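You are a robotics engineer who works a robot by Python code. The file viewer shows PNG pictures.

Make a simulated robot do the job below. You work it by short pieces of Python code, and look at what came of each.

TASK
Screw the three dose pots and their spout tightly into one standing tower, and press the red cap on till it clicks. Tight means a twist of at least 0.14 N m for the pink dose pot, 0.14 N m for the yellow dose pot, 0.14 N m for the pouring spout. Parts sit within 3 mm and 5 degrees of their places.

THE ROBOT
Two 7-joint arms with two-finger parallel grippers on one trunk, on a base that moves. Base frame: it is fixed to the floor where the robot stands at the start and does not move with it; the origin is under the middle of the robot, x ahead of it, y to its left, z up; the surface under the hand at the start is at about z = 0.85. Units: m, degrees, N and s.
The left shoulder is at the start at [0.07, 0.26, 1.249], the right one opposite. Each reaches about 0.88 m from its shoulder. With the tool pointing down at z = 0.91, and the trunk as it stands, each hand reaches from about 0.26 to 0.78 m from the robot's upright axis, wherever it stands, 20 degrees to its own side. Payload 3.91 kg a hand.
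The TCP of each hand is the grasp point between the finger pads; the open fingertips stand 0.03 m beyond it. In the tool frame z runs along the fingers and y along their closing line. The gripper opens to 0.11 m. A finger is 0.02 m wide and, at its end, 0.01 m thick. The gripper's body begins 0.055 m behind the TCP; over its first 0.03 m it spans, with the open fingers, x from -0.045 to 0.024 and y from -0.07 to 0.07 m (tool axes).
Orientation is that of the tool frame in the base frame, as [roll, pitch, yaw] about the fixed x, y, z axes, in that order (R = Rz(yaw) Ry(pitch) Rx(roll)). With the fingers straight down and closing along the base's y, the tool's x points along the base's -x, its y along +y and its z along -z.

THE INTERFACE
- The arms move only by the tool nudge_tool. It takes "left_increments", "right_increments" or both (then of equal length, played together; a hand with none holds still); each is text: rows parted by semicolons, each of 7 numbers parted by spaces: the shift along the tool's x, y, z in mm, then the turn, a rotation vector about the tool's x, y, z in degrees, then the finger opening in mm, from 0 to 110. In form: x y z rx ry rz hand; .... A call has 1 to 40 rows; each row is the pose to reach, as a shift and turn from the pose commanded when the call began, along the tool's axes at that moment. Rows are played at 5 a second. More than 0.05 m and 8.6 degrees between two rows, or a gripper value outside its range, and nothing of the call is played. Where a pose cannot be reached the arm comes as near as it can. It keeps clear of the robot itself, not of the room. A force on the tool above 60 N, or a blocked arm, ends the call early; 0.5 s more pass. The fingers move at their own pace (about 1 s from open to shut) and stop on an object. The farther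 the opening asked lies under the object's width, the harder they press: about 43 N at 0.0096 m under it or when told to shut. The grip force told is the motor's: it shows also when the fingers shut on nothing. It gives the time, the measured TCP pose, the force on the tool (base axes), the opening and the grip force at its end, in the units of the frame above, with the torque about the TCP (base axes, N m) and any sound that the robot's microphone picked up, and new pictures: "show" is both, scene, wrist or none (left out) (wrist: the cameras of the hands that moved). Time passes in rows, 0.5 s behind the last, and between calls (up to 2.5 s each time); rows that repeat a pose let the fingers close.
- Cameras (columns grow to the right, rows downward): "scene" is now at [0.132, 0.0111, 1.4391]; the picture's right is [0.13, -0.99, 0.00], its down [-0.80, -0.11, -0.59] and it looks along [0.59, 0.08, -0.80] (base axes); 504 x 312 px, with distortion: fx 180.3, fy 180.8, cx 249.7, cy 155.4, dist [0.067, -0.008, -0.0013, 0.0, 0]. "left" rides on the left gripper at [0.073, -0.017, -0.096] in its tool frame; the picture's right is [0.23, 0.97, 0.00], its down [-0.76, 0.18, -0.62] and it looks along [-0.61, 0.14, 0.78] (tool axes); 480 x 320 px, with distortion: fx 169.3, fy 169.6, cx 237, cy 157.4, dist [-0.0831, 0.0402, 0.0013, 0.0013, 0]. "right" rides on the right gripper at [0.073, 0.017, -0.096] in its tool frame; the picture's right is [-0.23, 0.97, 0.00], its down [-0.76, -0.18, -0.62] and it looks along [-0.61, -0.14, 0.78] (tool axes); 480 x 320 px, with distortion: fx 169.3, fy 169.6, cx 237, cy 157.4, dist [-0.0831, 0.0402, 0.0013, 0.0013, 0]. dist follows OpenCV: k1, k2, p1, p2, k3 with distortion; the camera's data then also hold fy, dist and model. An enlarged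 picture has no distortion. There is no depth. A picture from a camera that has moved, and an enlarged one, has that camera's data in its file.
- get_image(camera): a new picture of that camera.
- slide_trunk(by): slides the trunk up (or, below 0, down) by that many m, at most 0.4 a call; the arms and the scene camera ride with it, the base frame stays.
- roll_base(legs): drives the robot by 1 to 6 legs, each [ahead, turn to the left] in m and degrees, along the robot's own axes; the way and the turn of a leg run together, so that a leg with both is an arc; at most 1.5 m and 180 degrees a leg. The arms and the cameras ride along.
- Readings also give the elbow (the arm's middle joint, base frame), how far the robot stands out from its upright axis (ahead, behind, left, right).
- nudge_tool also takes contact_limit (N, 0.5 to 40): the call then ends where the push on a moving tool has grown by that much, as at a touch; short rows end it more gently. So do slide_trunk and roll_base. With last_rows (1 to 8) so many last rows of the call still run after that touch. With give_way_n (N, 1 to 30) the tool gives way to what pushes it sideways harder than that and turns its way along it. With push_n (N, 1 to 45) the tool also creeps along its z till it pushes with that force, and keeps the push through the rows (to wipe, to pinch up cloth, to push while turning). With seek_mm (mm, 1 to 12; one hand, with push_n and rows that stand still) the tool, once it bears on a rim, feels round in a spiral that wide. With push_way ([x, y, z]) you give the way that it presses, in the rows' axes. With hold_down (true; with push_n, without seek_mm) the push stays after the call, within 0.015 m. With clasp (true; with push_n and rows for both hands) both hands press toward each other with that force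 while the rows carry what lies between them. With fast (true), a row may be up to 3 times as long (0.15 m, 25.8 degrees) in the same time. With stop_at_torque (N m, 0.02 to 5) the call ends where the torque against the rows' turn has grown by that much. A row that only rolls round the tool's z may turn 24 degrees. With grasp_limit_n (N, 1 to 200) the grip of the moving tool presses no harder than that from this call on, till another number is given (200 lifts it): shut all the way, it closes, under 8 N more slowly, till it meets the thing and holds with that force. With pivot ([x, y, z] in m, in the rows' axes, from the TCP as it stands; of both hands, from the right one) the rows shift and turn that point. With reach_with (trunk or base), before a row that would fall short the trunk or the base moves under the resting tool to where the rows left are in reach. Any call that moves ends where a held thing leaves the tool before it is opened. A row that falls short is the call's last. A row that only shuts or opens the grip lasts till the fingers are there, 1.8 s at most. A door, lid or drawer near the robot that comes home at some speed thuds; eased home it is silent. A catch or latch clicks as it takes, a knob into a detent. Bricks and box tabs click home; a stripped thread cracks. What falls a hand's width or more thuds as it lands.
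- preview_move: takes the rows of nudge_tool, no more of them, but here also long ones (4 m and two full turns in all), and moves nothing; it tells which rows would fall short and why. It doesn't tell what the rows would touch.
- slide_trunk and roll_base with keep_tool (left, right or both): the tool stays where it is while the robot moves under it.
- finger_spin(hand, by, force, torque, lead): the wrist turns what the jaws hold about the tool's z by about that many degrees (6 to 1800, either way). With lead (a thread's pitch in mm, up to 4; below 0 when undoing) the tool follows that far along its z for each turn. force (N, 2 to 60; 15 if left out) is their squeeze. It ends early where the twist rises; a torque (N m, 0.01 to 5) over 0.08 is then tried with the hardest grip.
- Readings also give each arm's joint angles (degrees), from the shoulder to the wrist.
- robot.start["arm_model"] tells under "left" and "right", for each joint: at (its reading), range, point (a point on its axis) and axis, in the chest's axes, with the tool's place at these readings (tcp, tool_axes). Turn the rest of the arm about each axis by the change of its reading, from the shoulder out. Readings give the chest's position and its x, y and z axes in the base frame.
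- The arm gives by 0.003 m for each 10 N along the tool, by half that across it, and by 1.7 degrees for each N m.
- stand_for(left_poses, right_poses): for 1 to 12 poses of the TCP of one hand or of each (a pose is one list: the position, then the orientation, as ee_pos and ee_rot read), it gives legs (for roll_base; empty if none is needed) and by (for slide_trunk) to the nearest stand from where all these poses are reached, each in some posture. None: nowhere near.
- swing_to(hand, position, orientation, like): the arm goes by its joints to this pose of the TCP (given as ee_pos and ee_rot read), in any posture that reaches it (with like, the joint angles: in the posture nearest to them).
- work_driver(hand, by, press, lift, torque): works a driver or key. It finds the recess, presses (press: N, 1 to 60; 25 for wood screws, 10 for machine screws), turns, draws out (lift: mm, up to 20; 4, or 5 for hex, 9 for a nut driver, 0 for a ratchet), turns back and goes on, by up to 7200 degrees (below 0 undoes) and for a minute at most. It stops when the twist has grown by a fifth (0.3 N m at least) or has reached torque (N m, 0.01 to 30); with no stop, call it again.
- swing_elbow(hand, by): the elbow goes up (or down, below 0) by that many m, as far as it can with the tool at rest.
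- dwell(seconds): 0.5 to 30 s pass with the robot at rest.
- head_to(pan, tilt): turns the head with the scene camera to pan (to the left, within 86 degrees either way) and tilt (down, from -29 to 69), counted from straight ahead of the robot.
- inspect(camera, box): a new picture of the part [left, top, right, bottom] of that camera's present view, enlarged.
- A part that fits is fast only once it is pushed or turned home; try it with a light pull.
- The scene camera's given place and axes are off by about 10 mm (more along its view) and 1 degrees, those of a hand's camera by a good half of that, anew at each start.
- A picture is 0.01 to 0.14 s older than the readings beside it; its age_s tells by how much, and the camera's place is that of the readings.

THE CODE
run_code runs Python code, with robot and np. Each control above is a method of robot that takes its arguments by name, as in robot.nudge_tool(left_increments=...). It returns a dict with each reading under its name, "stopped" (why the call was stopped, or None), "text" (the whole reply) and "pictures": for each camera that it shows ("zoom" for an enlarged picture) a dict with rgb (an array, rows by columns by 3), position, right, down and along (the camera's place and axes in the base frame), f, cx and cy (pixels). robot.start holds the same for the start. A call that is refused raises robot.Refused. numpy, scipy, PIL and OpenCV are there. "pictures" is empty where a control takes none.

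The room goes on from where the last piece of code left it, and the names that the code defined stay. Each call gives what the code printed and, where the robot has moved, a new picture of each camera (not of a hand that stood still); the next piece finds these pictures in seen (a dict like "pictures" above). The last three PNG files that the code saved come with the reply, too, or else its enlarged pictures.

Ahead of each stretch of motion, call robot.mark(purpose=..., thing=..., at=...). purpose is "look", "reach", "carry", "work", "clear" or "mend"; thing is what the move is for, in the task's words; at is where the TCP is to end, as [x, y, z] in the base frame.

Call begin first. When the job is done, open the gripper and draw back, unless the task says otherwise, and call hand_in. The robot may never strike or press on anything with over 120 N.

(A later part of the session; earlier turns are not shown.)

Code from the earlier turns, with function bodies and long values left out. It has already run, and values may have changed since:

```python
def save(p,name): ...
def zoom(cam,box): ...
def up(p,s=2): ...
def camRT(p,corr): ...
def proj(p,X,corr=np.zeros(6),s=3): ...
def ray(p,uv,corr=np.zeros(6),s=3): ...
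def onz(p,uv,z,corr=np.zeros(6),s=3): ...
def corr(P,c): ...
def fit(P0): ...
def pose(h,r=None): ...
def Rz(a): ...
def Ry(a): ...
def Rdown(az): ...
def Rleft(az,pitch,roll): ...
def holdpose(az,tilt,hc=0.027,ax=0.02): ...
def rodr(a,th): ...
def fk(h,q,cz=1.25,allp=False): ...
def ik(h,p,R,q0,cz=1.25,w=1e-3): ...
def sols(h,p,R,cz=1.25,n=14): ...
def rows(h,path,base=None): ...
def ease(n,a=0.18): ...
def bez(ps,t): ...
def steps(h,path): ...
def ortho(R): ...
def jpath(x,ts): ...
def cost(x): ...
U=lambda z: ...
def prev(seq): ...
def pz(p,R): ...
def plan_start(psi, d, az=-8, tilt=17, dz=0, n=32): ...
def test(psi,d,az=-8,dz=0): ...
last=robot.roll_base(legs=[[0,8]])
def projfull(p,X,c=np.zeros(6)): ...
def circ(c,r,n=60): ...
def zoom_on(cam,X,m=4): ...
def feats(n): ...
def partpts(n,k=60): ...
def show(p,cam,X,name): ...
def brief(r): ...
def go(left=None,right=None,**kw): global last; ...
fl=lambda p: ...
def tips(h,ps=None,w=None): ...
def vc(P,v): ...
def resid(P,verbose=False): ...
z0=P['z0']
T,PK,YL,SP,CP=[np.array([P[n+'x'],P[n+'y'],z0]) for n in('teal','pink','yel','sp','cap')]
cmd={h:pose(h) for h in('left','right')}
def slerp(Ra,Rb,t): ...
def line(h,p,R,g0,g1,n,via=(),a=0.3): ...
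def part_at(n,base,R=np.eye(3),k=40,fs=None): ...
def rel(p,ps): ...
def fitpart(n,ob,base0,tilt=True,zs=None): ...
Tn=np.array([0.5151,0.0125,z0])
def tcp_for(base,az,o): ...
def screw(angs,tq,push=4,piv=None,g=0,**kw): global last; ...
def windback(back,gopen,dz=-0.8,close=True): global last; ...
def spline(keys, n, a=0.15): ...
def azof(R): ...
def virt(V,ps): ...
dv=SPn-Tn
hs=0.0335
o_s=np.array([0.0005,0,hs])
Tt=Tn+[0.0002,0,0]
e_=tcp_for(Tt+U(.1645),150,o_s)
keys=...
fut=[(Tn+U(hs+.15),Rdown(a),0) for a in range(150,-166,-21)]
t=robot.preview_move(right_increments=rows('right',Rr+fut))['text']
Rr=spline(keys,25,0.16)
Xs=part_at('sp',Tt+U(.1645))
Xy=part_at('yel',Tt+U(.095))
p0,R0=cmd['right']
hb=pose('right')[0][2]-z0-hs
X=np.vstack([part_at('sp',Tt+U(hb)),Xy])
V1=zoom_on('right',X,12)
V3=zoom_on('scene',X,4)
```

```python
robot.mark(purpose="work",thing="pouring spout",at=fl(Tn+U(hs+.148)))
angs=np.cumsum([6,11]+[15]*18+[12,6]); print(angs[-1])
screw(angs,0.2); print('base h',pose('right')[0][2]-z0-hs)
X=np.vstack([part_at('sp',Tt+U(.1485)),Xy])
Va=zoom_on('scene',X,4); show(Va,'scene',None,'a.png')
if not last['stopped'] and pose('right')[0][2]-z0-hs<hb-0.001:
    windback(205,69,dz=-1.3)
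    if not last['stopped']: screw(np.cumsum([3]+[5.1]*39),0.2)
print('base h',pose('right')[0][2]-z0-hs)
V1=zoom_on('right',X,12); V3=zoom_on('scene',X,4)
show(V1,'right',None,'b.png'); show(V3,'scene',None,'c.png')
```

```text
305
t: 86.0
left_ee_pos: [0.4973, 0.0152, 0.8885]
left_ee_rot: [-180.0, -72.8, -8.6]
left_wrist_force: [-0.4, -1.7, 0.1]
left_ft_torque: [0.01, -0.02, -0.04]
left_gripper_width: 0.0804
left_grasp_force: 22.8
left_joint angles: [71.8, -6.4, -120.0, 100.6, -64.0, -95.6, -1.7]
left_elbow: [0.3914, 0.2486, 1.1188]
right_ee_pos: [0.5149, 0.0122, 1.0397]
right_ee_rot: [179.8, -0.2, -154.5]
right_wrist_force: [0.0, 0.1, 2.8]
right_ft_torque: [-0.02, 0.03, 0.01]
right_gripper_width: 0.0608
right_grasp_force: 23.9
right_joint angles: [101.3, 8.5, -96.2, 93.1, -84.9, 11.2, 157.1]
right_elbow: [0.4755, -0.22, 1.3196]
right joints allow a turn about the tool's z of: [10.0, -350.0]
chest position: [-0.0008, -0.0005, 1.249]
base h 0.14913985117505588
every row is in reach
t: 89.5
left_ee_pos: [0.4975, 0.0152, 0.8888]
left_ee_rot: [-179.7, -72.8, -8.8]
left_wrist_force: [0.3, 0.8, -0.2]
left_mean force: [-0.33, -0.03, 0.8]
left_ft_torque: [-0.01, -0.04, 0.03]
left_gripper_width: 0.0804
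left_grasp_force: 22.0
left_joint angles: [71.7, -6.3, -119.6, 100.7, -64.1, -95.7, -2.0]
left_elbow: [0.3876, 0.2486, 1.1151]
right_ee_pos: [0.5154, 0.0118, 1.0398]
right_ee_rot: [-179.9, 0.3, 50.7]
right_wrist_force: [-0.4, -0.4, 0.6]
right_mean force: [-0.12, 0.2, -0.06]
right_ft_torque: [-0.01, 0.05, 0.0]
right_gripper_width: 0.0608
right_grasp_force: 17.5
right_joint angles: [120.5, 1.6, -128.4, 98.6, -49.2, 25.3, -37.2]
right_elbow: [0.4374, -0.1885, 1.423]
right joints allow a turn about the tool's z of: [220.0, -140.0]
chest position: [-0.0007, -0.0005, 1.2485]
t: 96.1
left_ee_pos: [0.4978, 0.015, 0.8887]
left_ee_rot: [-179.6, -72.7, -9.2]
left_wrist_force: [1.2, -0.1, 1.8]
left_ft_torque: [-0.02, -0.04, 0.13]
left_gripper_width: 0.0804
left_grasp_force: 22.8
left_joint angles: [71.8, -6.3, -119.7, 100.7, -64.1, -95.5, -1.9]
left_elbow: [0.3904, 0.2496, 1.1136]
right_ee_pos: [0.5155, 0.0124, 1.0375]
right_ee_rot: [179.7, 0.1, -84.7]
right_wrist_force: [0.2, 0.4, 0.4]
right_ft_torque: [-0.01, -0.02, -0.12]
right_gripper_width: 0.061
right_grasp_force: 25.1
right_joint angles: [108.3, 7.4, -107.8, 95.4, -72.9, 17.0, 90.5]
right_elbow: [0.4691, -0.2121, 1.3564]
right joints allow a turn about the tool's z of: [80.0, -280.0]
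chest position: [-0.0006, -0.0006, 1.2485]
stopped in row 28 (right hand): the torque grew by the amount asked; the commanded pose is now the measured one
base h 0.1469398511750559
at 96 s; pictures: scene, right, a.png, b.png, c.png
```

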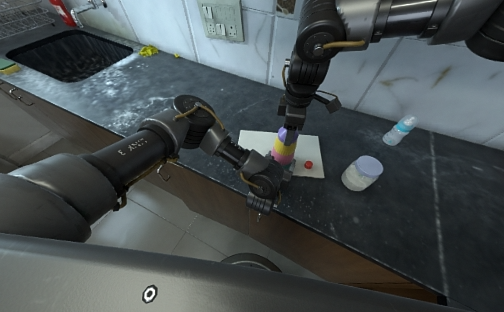

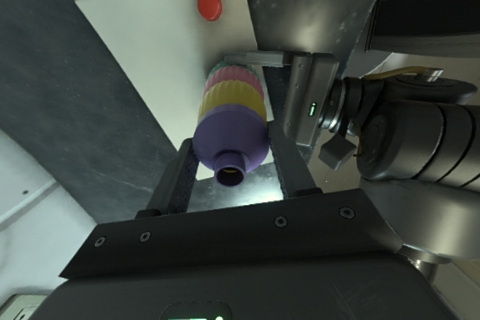

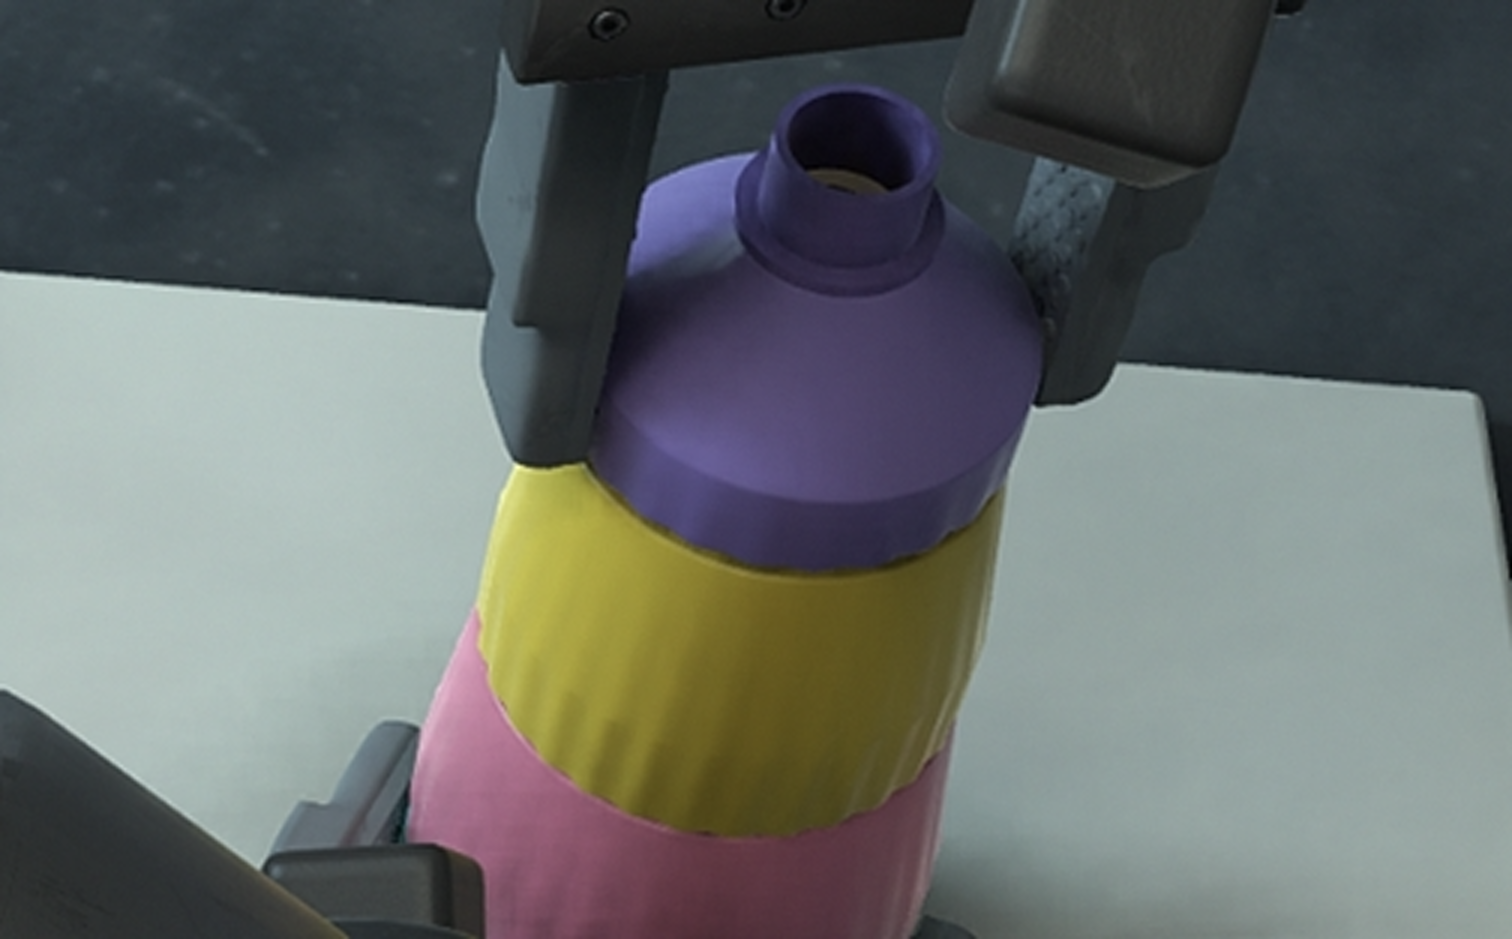

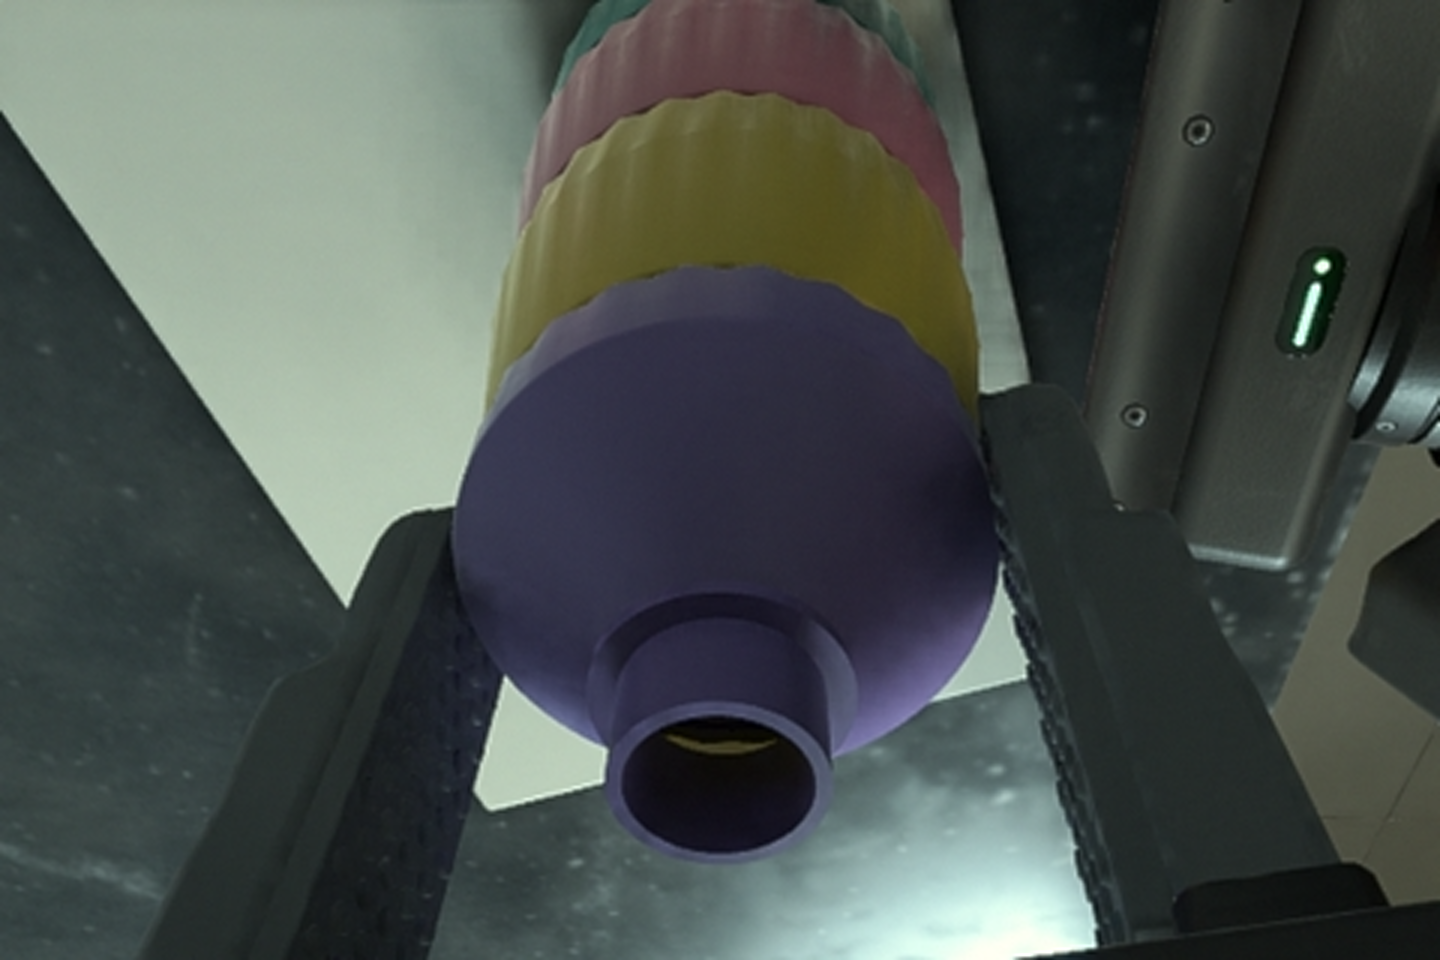

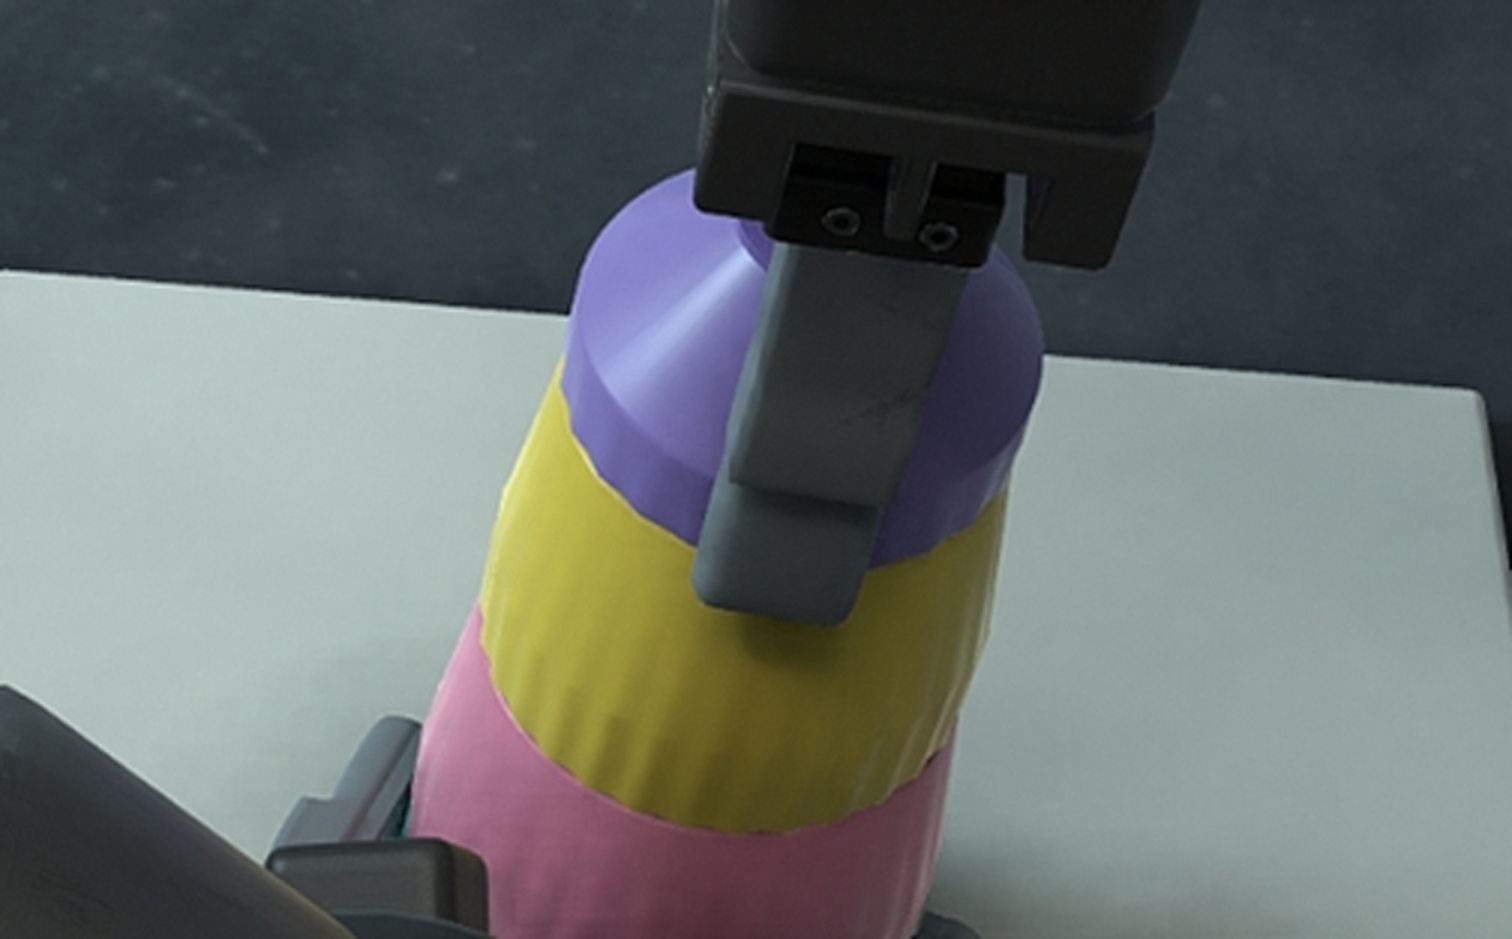

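```python
last=robot.nudge_tool(right_increments='; '.join('0 0 0 0 0 %.2f 0'%(0.8*(i+1)) for i in range(12)),stop_at_torque=0.14); cmd['right']=pose('right'); brief(last)
```

```text
t: 97.1
left_ee_pos: [0.4978, 0.0151, 0.8887]
left_ee_rot: [-179.9, -72.6, -9.1]
left_wrist_force: [0.1, 0.2, 0.3]
left_ft_torque: [0.01, 0.02, -0.03]
left_gripper_width: 0.0804
left_grasp_force: 22.6
left_joint angles: [72.2, -6.5, -120.3, 100.8, -64.0, -95.2, -1.3]
left_elbow: [0.3891, 0.2485, 1.1189]
right_ee_pos: [0.5157, 0.0126, 1.0375]
right_ee_rot: [179.6, 0.0, -85.8]
right_wrist_force: [-0.2, 0.0, 0.3]
right_ft_torque: [0.03, -0.01, 0.07]
right_gripper_width: 0.061
right_grasp_force: 25.5
right_joint angles: [109.7, 6.9, -110.2, 95.6, -70.4, 18.1, 92.1]
right_elbow: [0.4643, -0.214, 1.3651]
right joints allow a turn about the tool's z of: [80.0, -280.0]
chest position: [-0.0006, -0.0005, 1.2485]
stopped in row 4 (right hand): the torque grew by the amount asked; the commanded pose is now the measured one
at 97 s; pictures: scene
```

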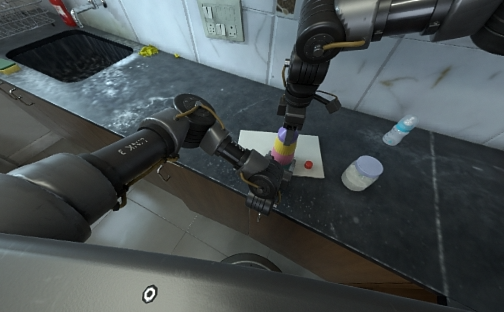

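```python
last=robot.nudge_tool(right_increments='0 0 0 0 0 0.6 0; 0 0 0 0 0 1.2 0'); cmd['right']=pose('right'); brief(last)
```

```text
t: 97.8
left_ee_pos: [0.498, 0.0153, 0.8887]
left_ee_rot: [-179.9, -72.7, -9.3]
left_wrist_force: [0.7, 1.7, -0.1]
left_ft_torque: [-0.07, 0.03, -0.21]
left_gripper_width: 0.0804
left_grasp_force: 23.3
left_joint angles: [72.6, -6.7, -120.8, 100.9, -64.0, -95.0, -0.9]
left_elbow: [0.3886, 0.2467, 1.1231]
right_ee_pos: [0.5159, 0.0127, 1.0375]
right_ee_rot: [179.5, 0.1, -86.5]
right_wrist_force: [0.1, -0.2, 1.5]
right_ft_torque: [-0.02, 0.03, 0.26]
right_gripper_width: 0.061
right_grasp_force: 25.6
right_joint angles: [109.6, 6.9, -110.1, 95.6, -70.5, 18.1, 92.8]
right_elbow: [0.4643, -0.214, 1.3651]
right joints allow a turn about the tool's z of: [80.0, -280.0]
chest position: [-0.0004, -0.0005, 1.2485]
at 98 s; pictures: scene
```

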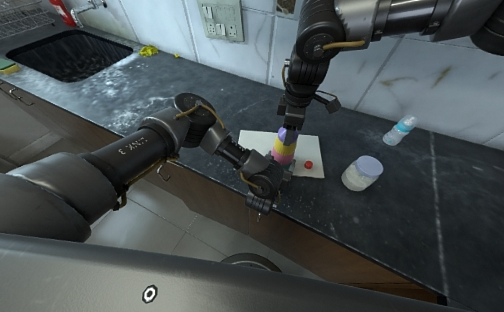

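```python
p0,R0=cmd['right']; a0=azof(R0)-0.4; p0=np.r_[0.5153,0.0123,p0[2]]; cmd['right']=(p0,Rdown(a0))
dv=CP-Tn
keys=[(0,p0,a0,72),(3,p0+0.35*dv+U(.006),a0+1,70),(6.5,p0+0.9*dv+U(-.008),a0+2,60),(10,CP+U(.125),-83,52),(17,CP+U(.0335),-82,44)]
Rr=[(p0,Rdown(a0),72)]*2+spline(keys,19,0.2)
for p,_,_ in Rr: print((np.linalg.norm((p-Tn)[:2])*1000).round(),((p[2]-z0-.03)*1000).round(),end=' | ')
print(steps('right',Rr)); t=robot.preview_move(right_increments=rows('right',Rr))['text']; print(t)
if t.startswith('every'):
    robot.mark(purpose="reach",thing="red cap",at=fl(CP+U(.0335)))
    brief(go(None,Rr))
    Xc=part_at('cap',CP)
    V1=zoom_on('right',Xc,30); show(virt(V1,cmd['right']),'none',Xc,'a.png')
    V3=zoom_on('scene',X,8); show(V3,'scene',X,'c.png')
    V2=zoom_on('left',Xc,25); show(V2,'left',Xc,'b.png')
print(CP)
```

```text
0.0 150.0 | 0.0 150.0 | 2.0 151.0 | 6.0 153.0 | 15.0 155.0 | 28.0 156.0 | 44.0 156.0 | 66.0 153.0 | 86.0 147.0 | 95.0 140.0 | 100.0 127.0 | 103.0 109.0 | 104.0 93.0 | 104.0 78.0 | 104.0 63.0 | 104.0 48.0 | 104.0 34.0 | 104.0 20.0 | 104.0 11.0 | 104.0 5.0 | 104.0 3.0 | [0.022  0.7059]
every row is in reach
t: 102.5
left_ee_pos: [0.4979, 0.0151, 0.8886]
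left_ee_rot: [-179.9, -72.7, -9.0]
left_wrist_force: [-0.8, -0.2, 0.7]
left_ft_torque: [-0.02, 0.0, 0.0]
left_gripper_width: 0.0804
left_grasp_force: 22.9
left_joint angles: [72.2, -6.7, -120.6, 100.6, -63.9, -95.1, -1.1]
left_elbow: [0.3891, 0.2466, 1.1202]
right_ee_pos: [0.529, -0.0905, 0.891]
right_ee_rot: [179.9, 0.1, -82.0]
right_wrist_force: [-0.1, 0.2, -0.2]
right_ft_torque: [0.0, -0.04, 0.02]
right_gripper_width: 0.045
right_grasp_force: 0.0
right_joint angles: [95.3, 18.9, -119.7, 98.3, -61.5, 1.2, 78.4]
right_elbow: [0.4799, -0.292, 1.2681]
right joints allow a turn about the tool's z of: [100.0, -260.0]
chest position: [-0.0008, 0.0005, 1.2496]
[ 0.52943931 -0.09017867  0.85706015]
at 103 s; pictures: scene, right, a.png, c.png, b.png
```

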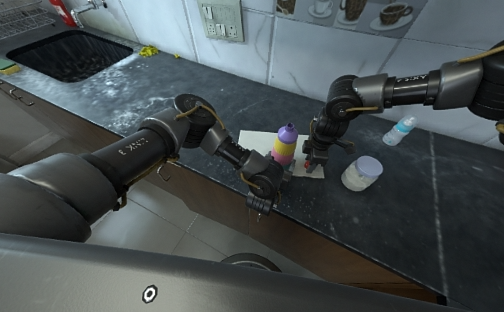

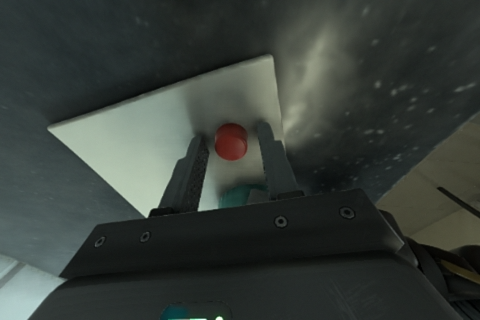

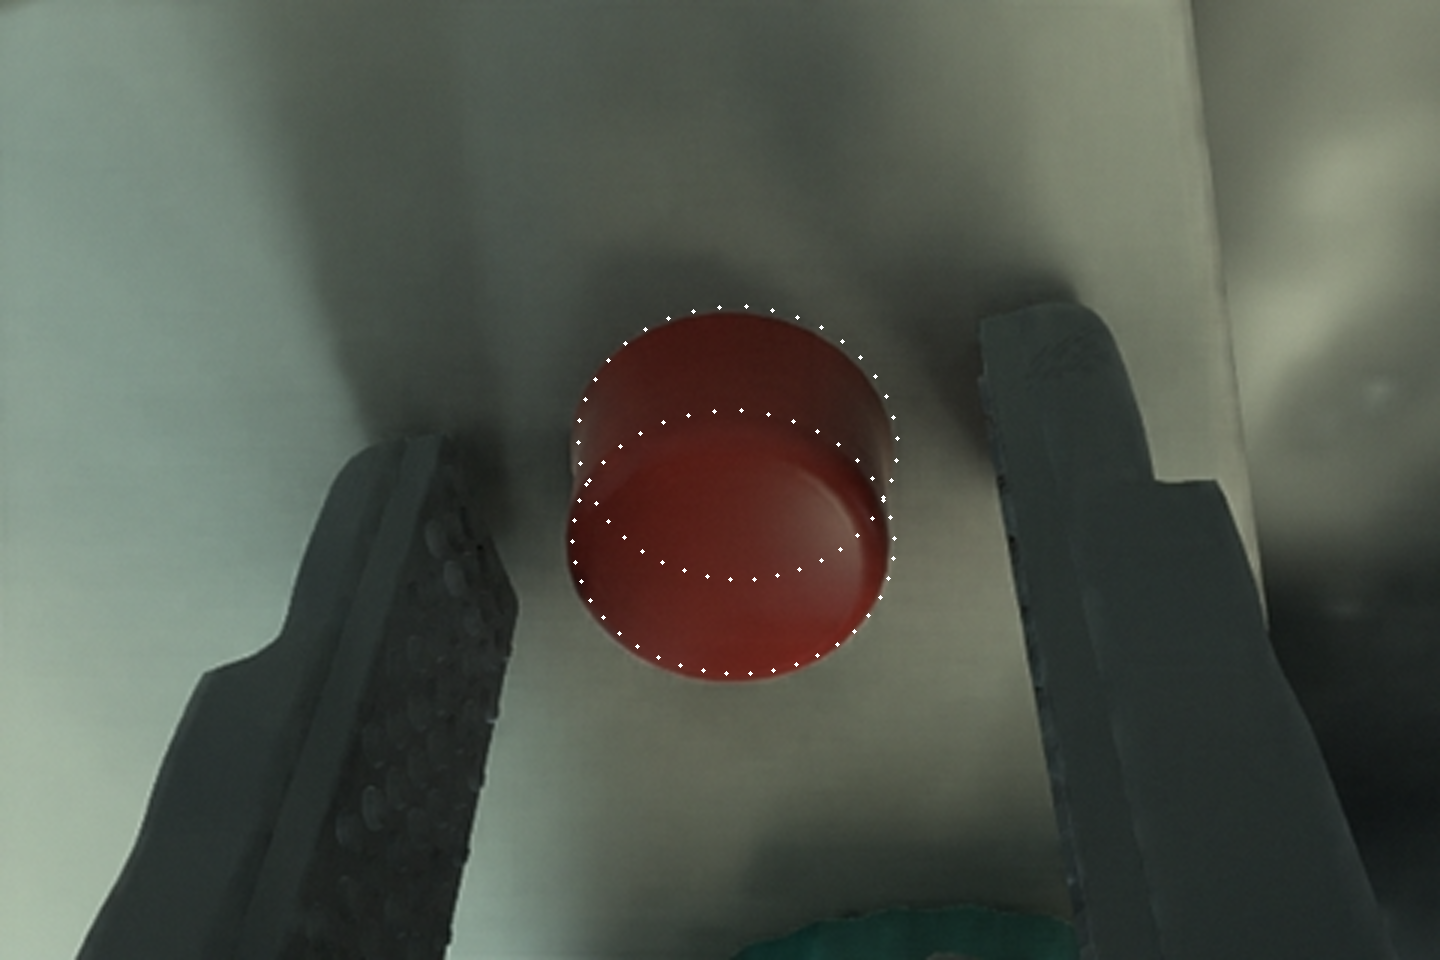

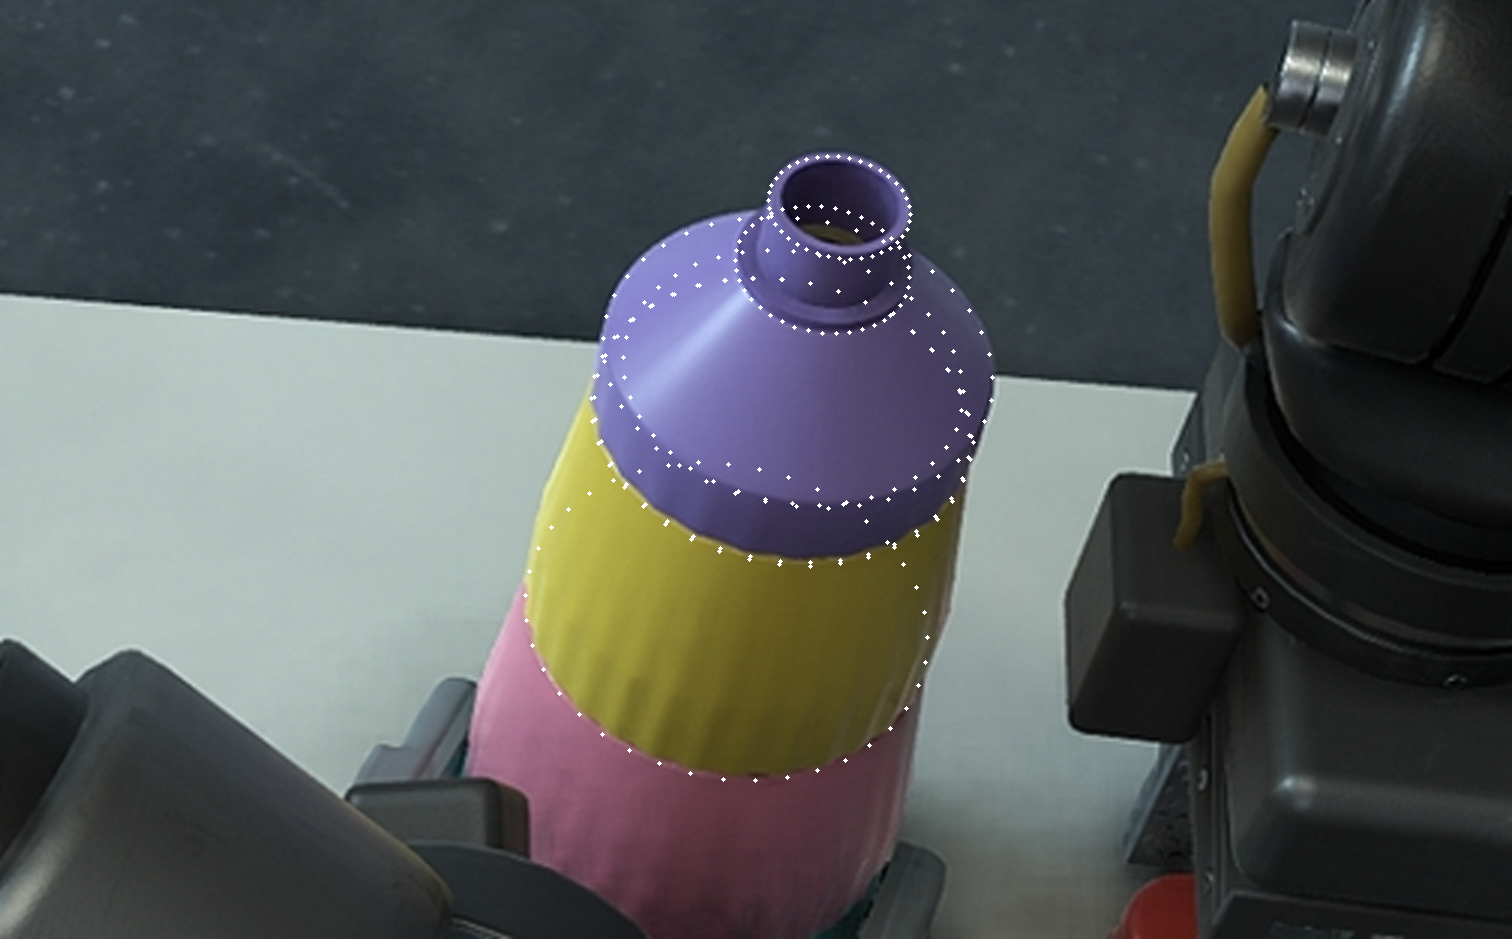

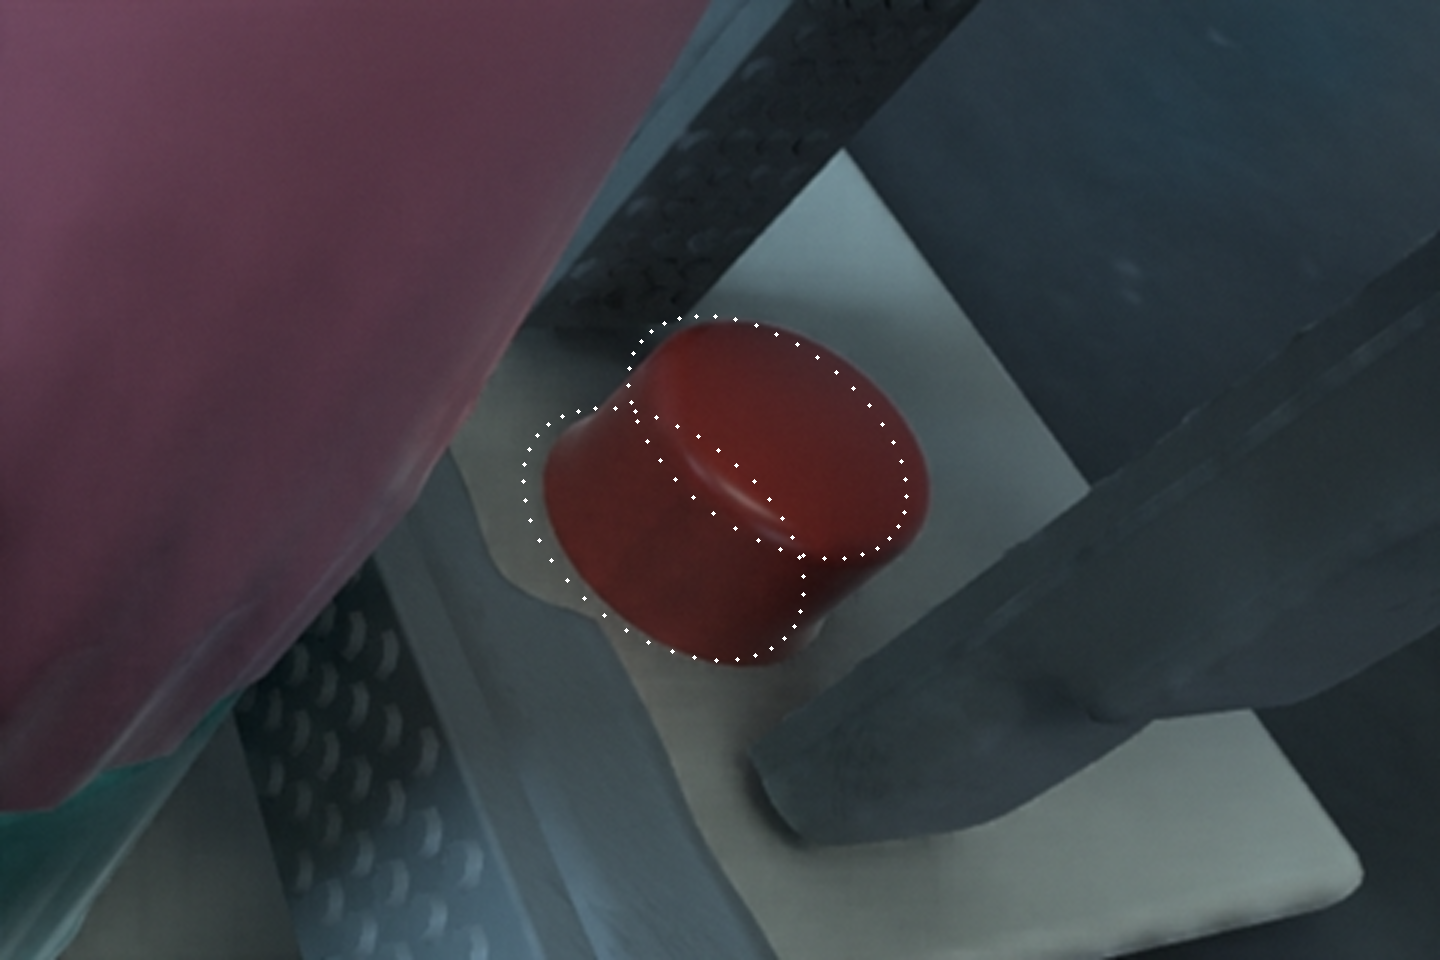

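```python
brief(go(None,[(*cmd['right'],0)],grasp_limit_n=38))
p0,R0=cmd['right']; hc=0.0335
o_c=np.array([-0.0006,0,hc])
e_=tcp_for(Tt+U(.204),-82,o_c)
keys=[(0,p0,-82,0),(6,p0+U(.115),-82,0),(11,Tt+0.8*dv+U(hc+.2),-82,0),(14.5,Tt+0.25*dv+U(hc+.218),-82,0),(17,e_+0.02*dv+U(.008),-82,0),(18.5,e_,-82,0)]
Rr=spline(keys,20,0.18)
for p,_,_ in Rr: print((np.linalg.norm((p-Tn)[:2])*1000).round(),((p[2]-z0-hc)*1000).round(),end=' | ')
print(steps('right',Rr)); t=robot.preview_move(right_increments=rows('right',Rr))['text']; print(t)
if t.startswith('every') and 0.022<last['right_gripper_width']<0.03:
    robot.mark(purpose="carry",thing="red cap",at=fl(Tt+U(hc+.19)))
    brief(go(None,Rr))
    Xs=part_at('sp',Tt+U(.149),fs=['rim','sh2','sh']); Xc=part_at('cap',Tt+U(.204))
    X=np.vstack([Xc,Xs])
    V1=zoom_on('right',X,8); V3=zoom_on('scene',X,2)
    show(virt(V1,cmd['right']),'none',X,'a.png'); show(V3,'scene',X,'c.png')
```

```text
t: 103.7
left_ee_pos: [0.498, 0.0151, 0.8887]
left_ee_rot: [-179.8, -72.7, -9.1]
left_wrist_force: [-0.1, 0.3, 1.1]
left_mean force: [-0.53, -0.02, 0.35]
left_ft_torque: [-0.02, 0.01, 0.0]
left_gripper_width: 0.0804
left_grasp_force: 22.6
left_joint angles: [72.2, -6.7, -120.6, 100.6, -63.9, -95.1, -1.1]
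left_elbow: [0.3891, 0.2466, 1.1202]
right_ee_pos: [0.5294, -0.0906, 0.8906]
right_ee_rot: [179.9, 0.1, -82.0]
right_wrist_force: [-0.3, 0.3, -0.1]
right_mean force: [0.01, -0.08, -0.01]
right_ft_torque: [-0.01, -0.01, 0.01]
right_gripper_width: 0.0261
right_grasp_force: 33.9
right_joint angles: [95.3, 18.9, -119.8, 98.2, -61.5, 1.3, 78.3]
right_elbow: [0.4799, -0.292, 1.2681]
right joints allow a turn about the tool's z of: [100.0, -260.0]
chest position: [-0.0008, 0.0005, 1.2496]
104.0 3.0 | 104.0 13.0 | 104.0 28.0 | 104.0 50.0 | 104.0 71.0 | 104.0 92.0 | 104.0 113.0 | 103.0 134.0 | 99.0 157.0 | 94.0 178.0 | 87.0 194.0 | 78.0 204.0 | 59.0 212.0 | 37.0 217.0 | 21.0 218.0 | 9.0 215.0 | 2.0 212.0 | 1.0 208.0 | 1.0 205.0 | 1.0 204.0 | [0.0228 0.    ]
every row is in reach
t: 108.0
left_ee_pos: [0.498, 0.0151, 0.8887]
left_ee_rot: [-179.8, -72.8, -9.1]
left_wrist_force: [0.0, 0.3, 0.3]
left_ft_torque: [-0.04, -0.02, 0.0]
left_gripper_width: 0.0804
left_grasp_force: 22.8
left_joint angles: [72.2, -6.5, -120.2, 100.8, -64.0, -95.2, -1.4]
left_elbow: [0.3884, 0.2456, 1.122]
right_ee_pos: [0.5166, 0.0118, 1.0949]
right_ee_rot: [179.5, 0.1, -82.1]
right_wrist_force: [-0.9, 0.2, -0.3]
right_ft_torque: [-0.01, 0.01, 0.03]
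right_gripper_width: 0.0261
right_grasp_force: 34.5
right_joint angles: [117.2, 6.8, -110.6, 95.3, -70.3, 25.8, 88.1]
right_elbow: [0.4472, -0.2171, 1.4114]
right joints allow a turn about the tool's z of: [80.0, -270.0]
chest position: [0.0006, 0.0007, 1.2468]
at 108 s; pictures: scene, right, a.png, c.png
```

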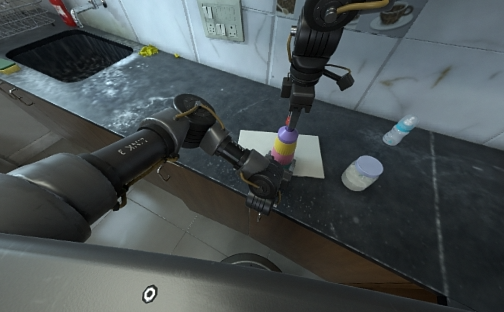

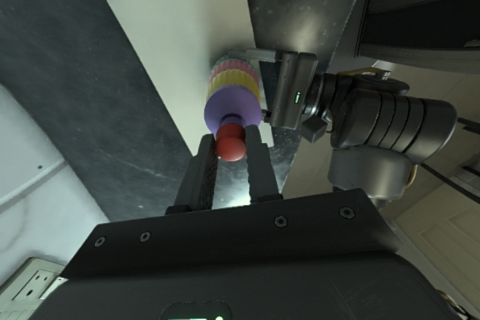

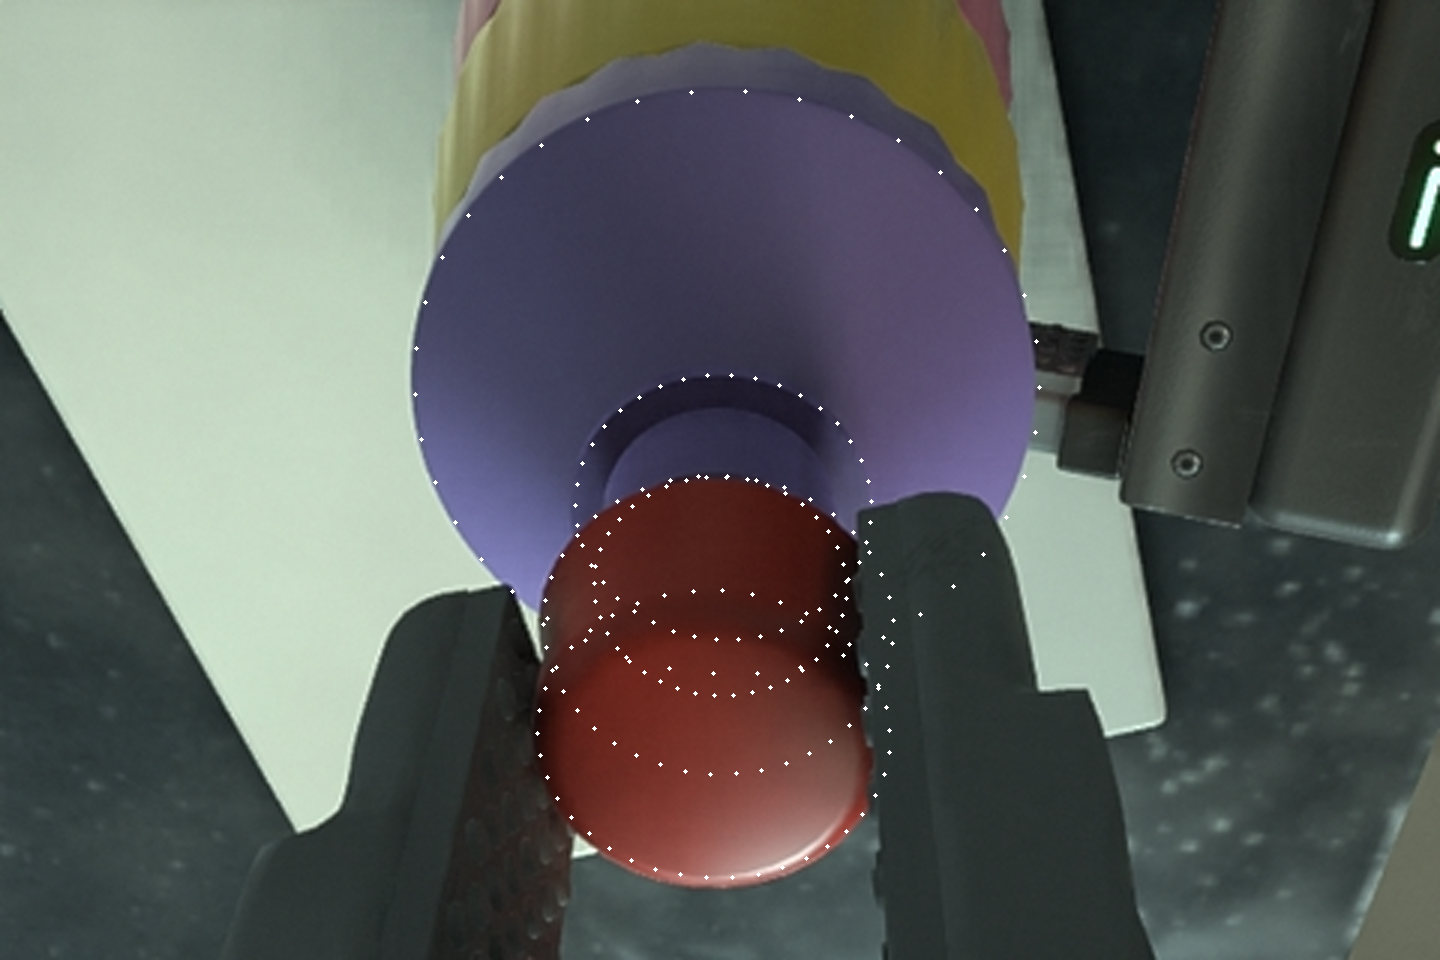

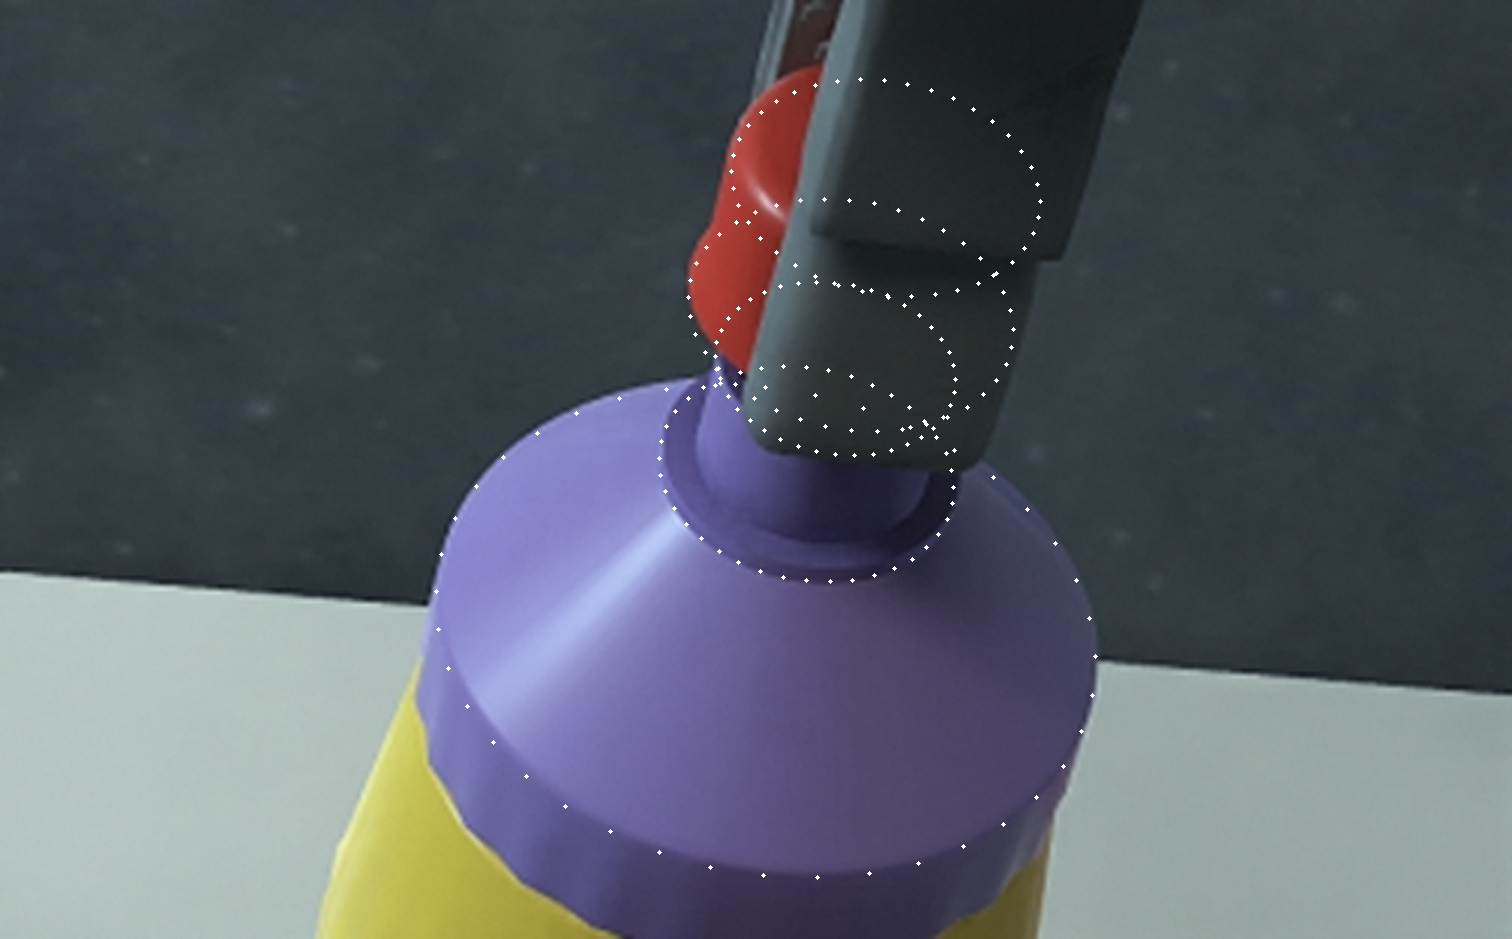

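```python
p0,R0=cmd['right']
brief(go(None,[(p0+[-0.0002,-0.0001,-d/1000],R0,0) for d in(3,5.5,7,8.5,10,11.5,13,14.5,16,17,18,19,20,21,22)],contact_limit=3.5))
hb=pose('right')[0][2]-z0-hc; print('base h',hb)
X=np.vstack([part_at('cap',Tt+U(.184)),Xs])
V1=zoom_on('right',X,8); V3=zoom_on('scene',X,2)
show(V1,'right',None,'a.png'); show(V3,'scene',X,'c.png')
```

```text
t: 111.7
left_ee_pos: [0.498, 0.0151, 0.8886]
left_ee_rot: [-179.9, -72.8, -9.0]
left_wrist_force: [0.3, -0.3, 0.4]
left_ft_torque: [-0.06, -0.03, 0.0]
left_gripper_width: 0.0804
left_grasp_force: 22.8
left_joint angles: [72.2, -6.6, -120.3, 100.7, -64.0, -95.2, -1.3]
left_elbow: [0.3912, 0.2479, 1.1221]
right_ee_pos: [0.5164, 0.0114, 1.076]
right_ee_rot: [179.6, 0.1, -82.0]
right_wrist_force: [0.1, -0.4, 0.5]
right_ft_torque: [0.02, -0.01, 0.03]
right_gripper_width: 0.0261
right_grasp_force: 35.0
right_joint angles: [115.7, 6.6, -112.2, 96.0, -68.3, 23.9, 89.0]
right_elbow: [0.4504, -0.2158, 1.4041]
right joints allow a turn about the tool's z of: [80.0, -270.0]
chest position: [0.0005, 0.0007, 1.2473]
stopped in row 15 (right hand): the force on the tool changed by as much as was asked; the commanded pose now lies on the row's line, as far along as the tool got
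base h 0.18543985117505588
at 112 s; pictures: scene, right, a.png, c.png
```

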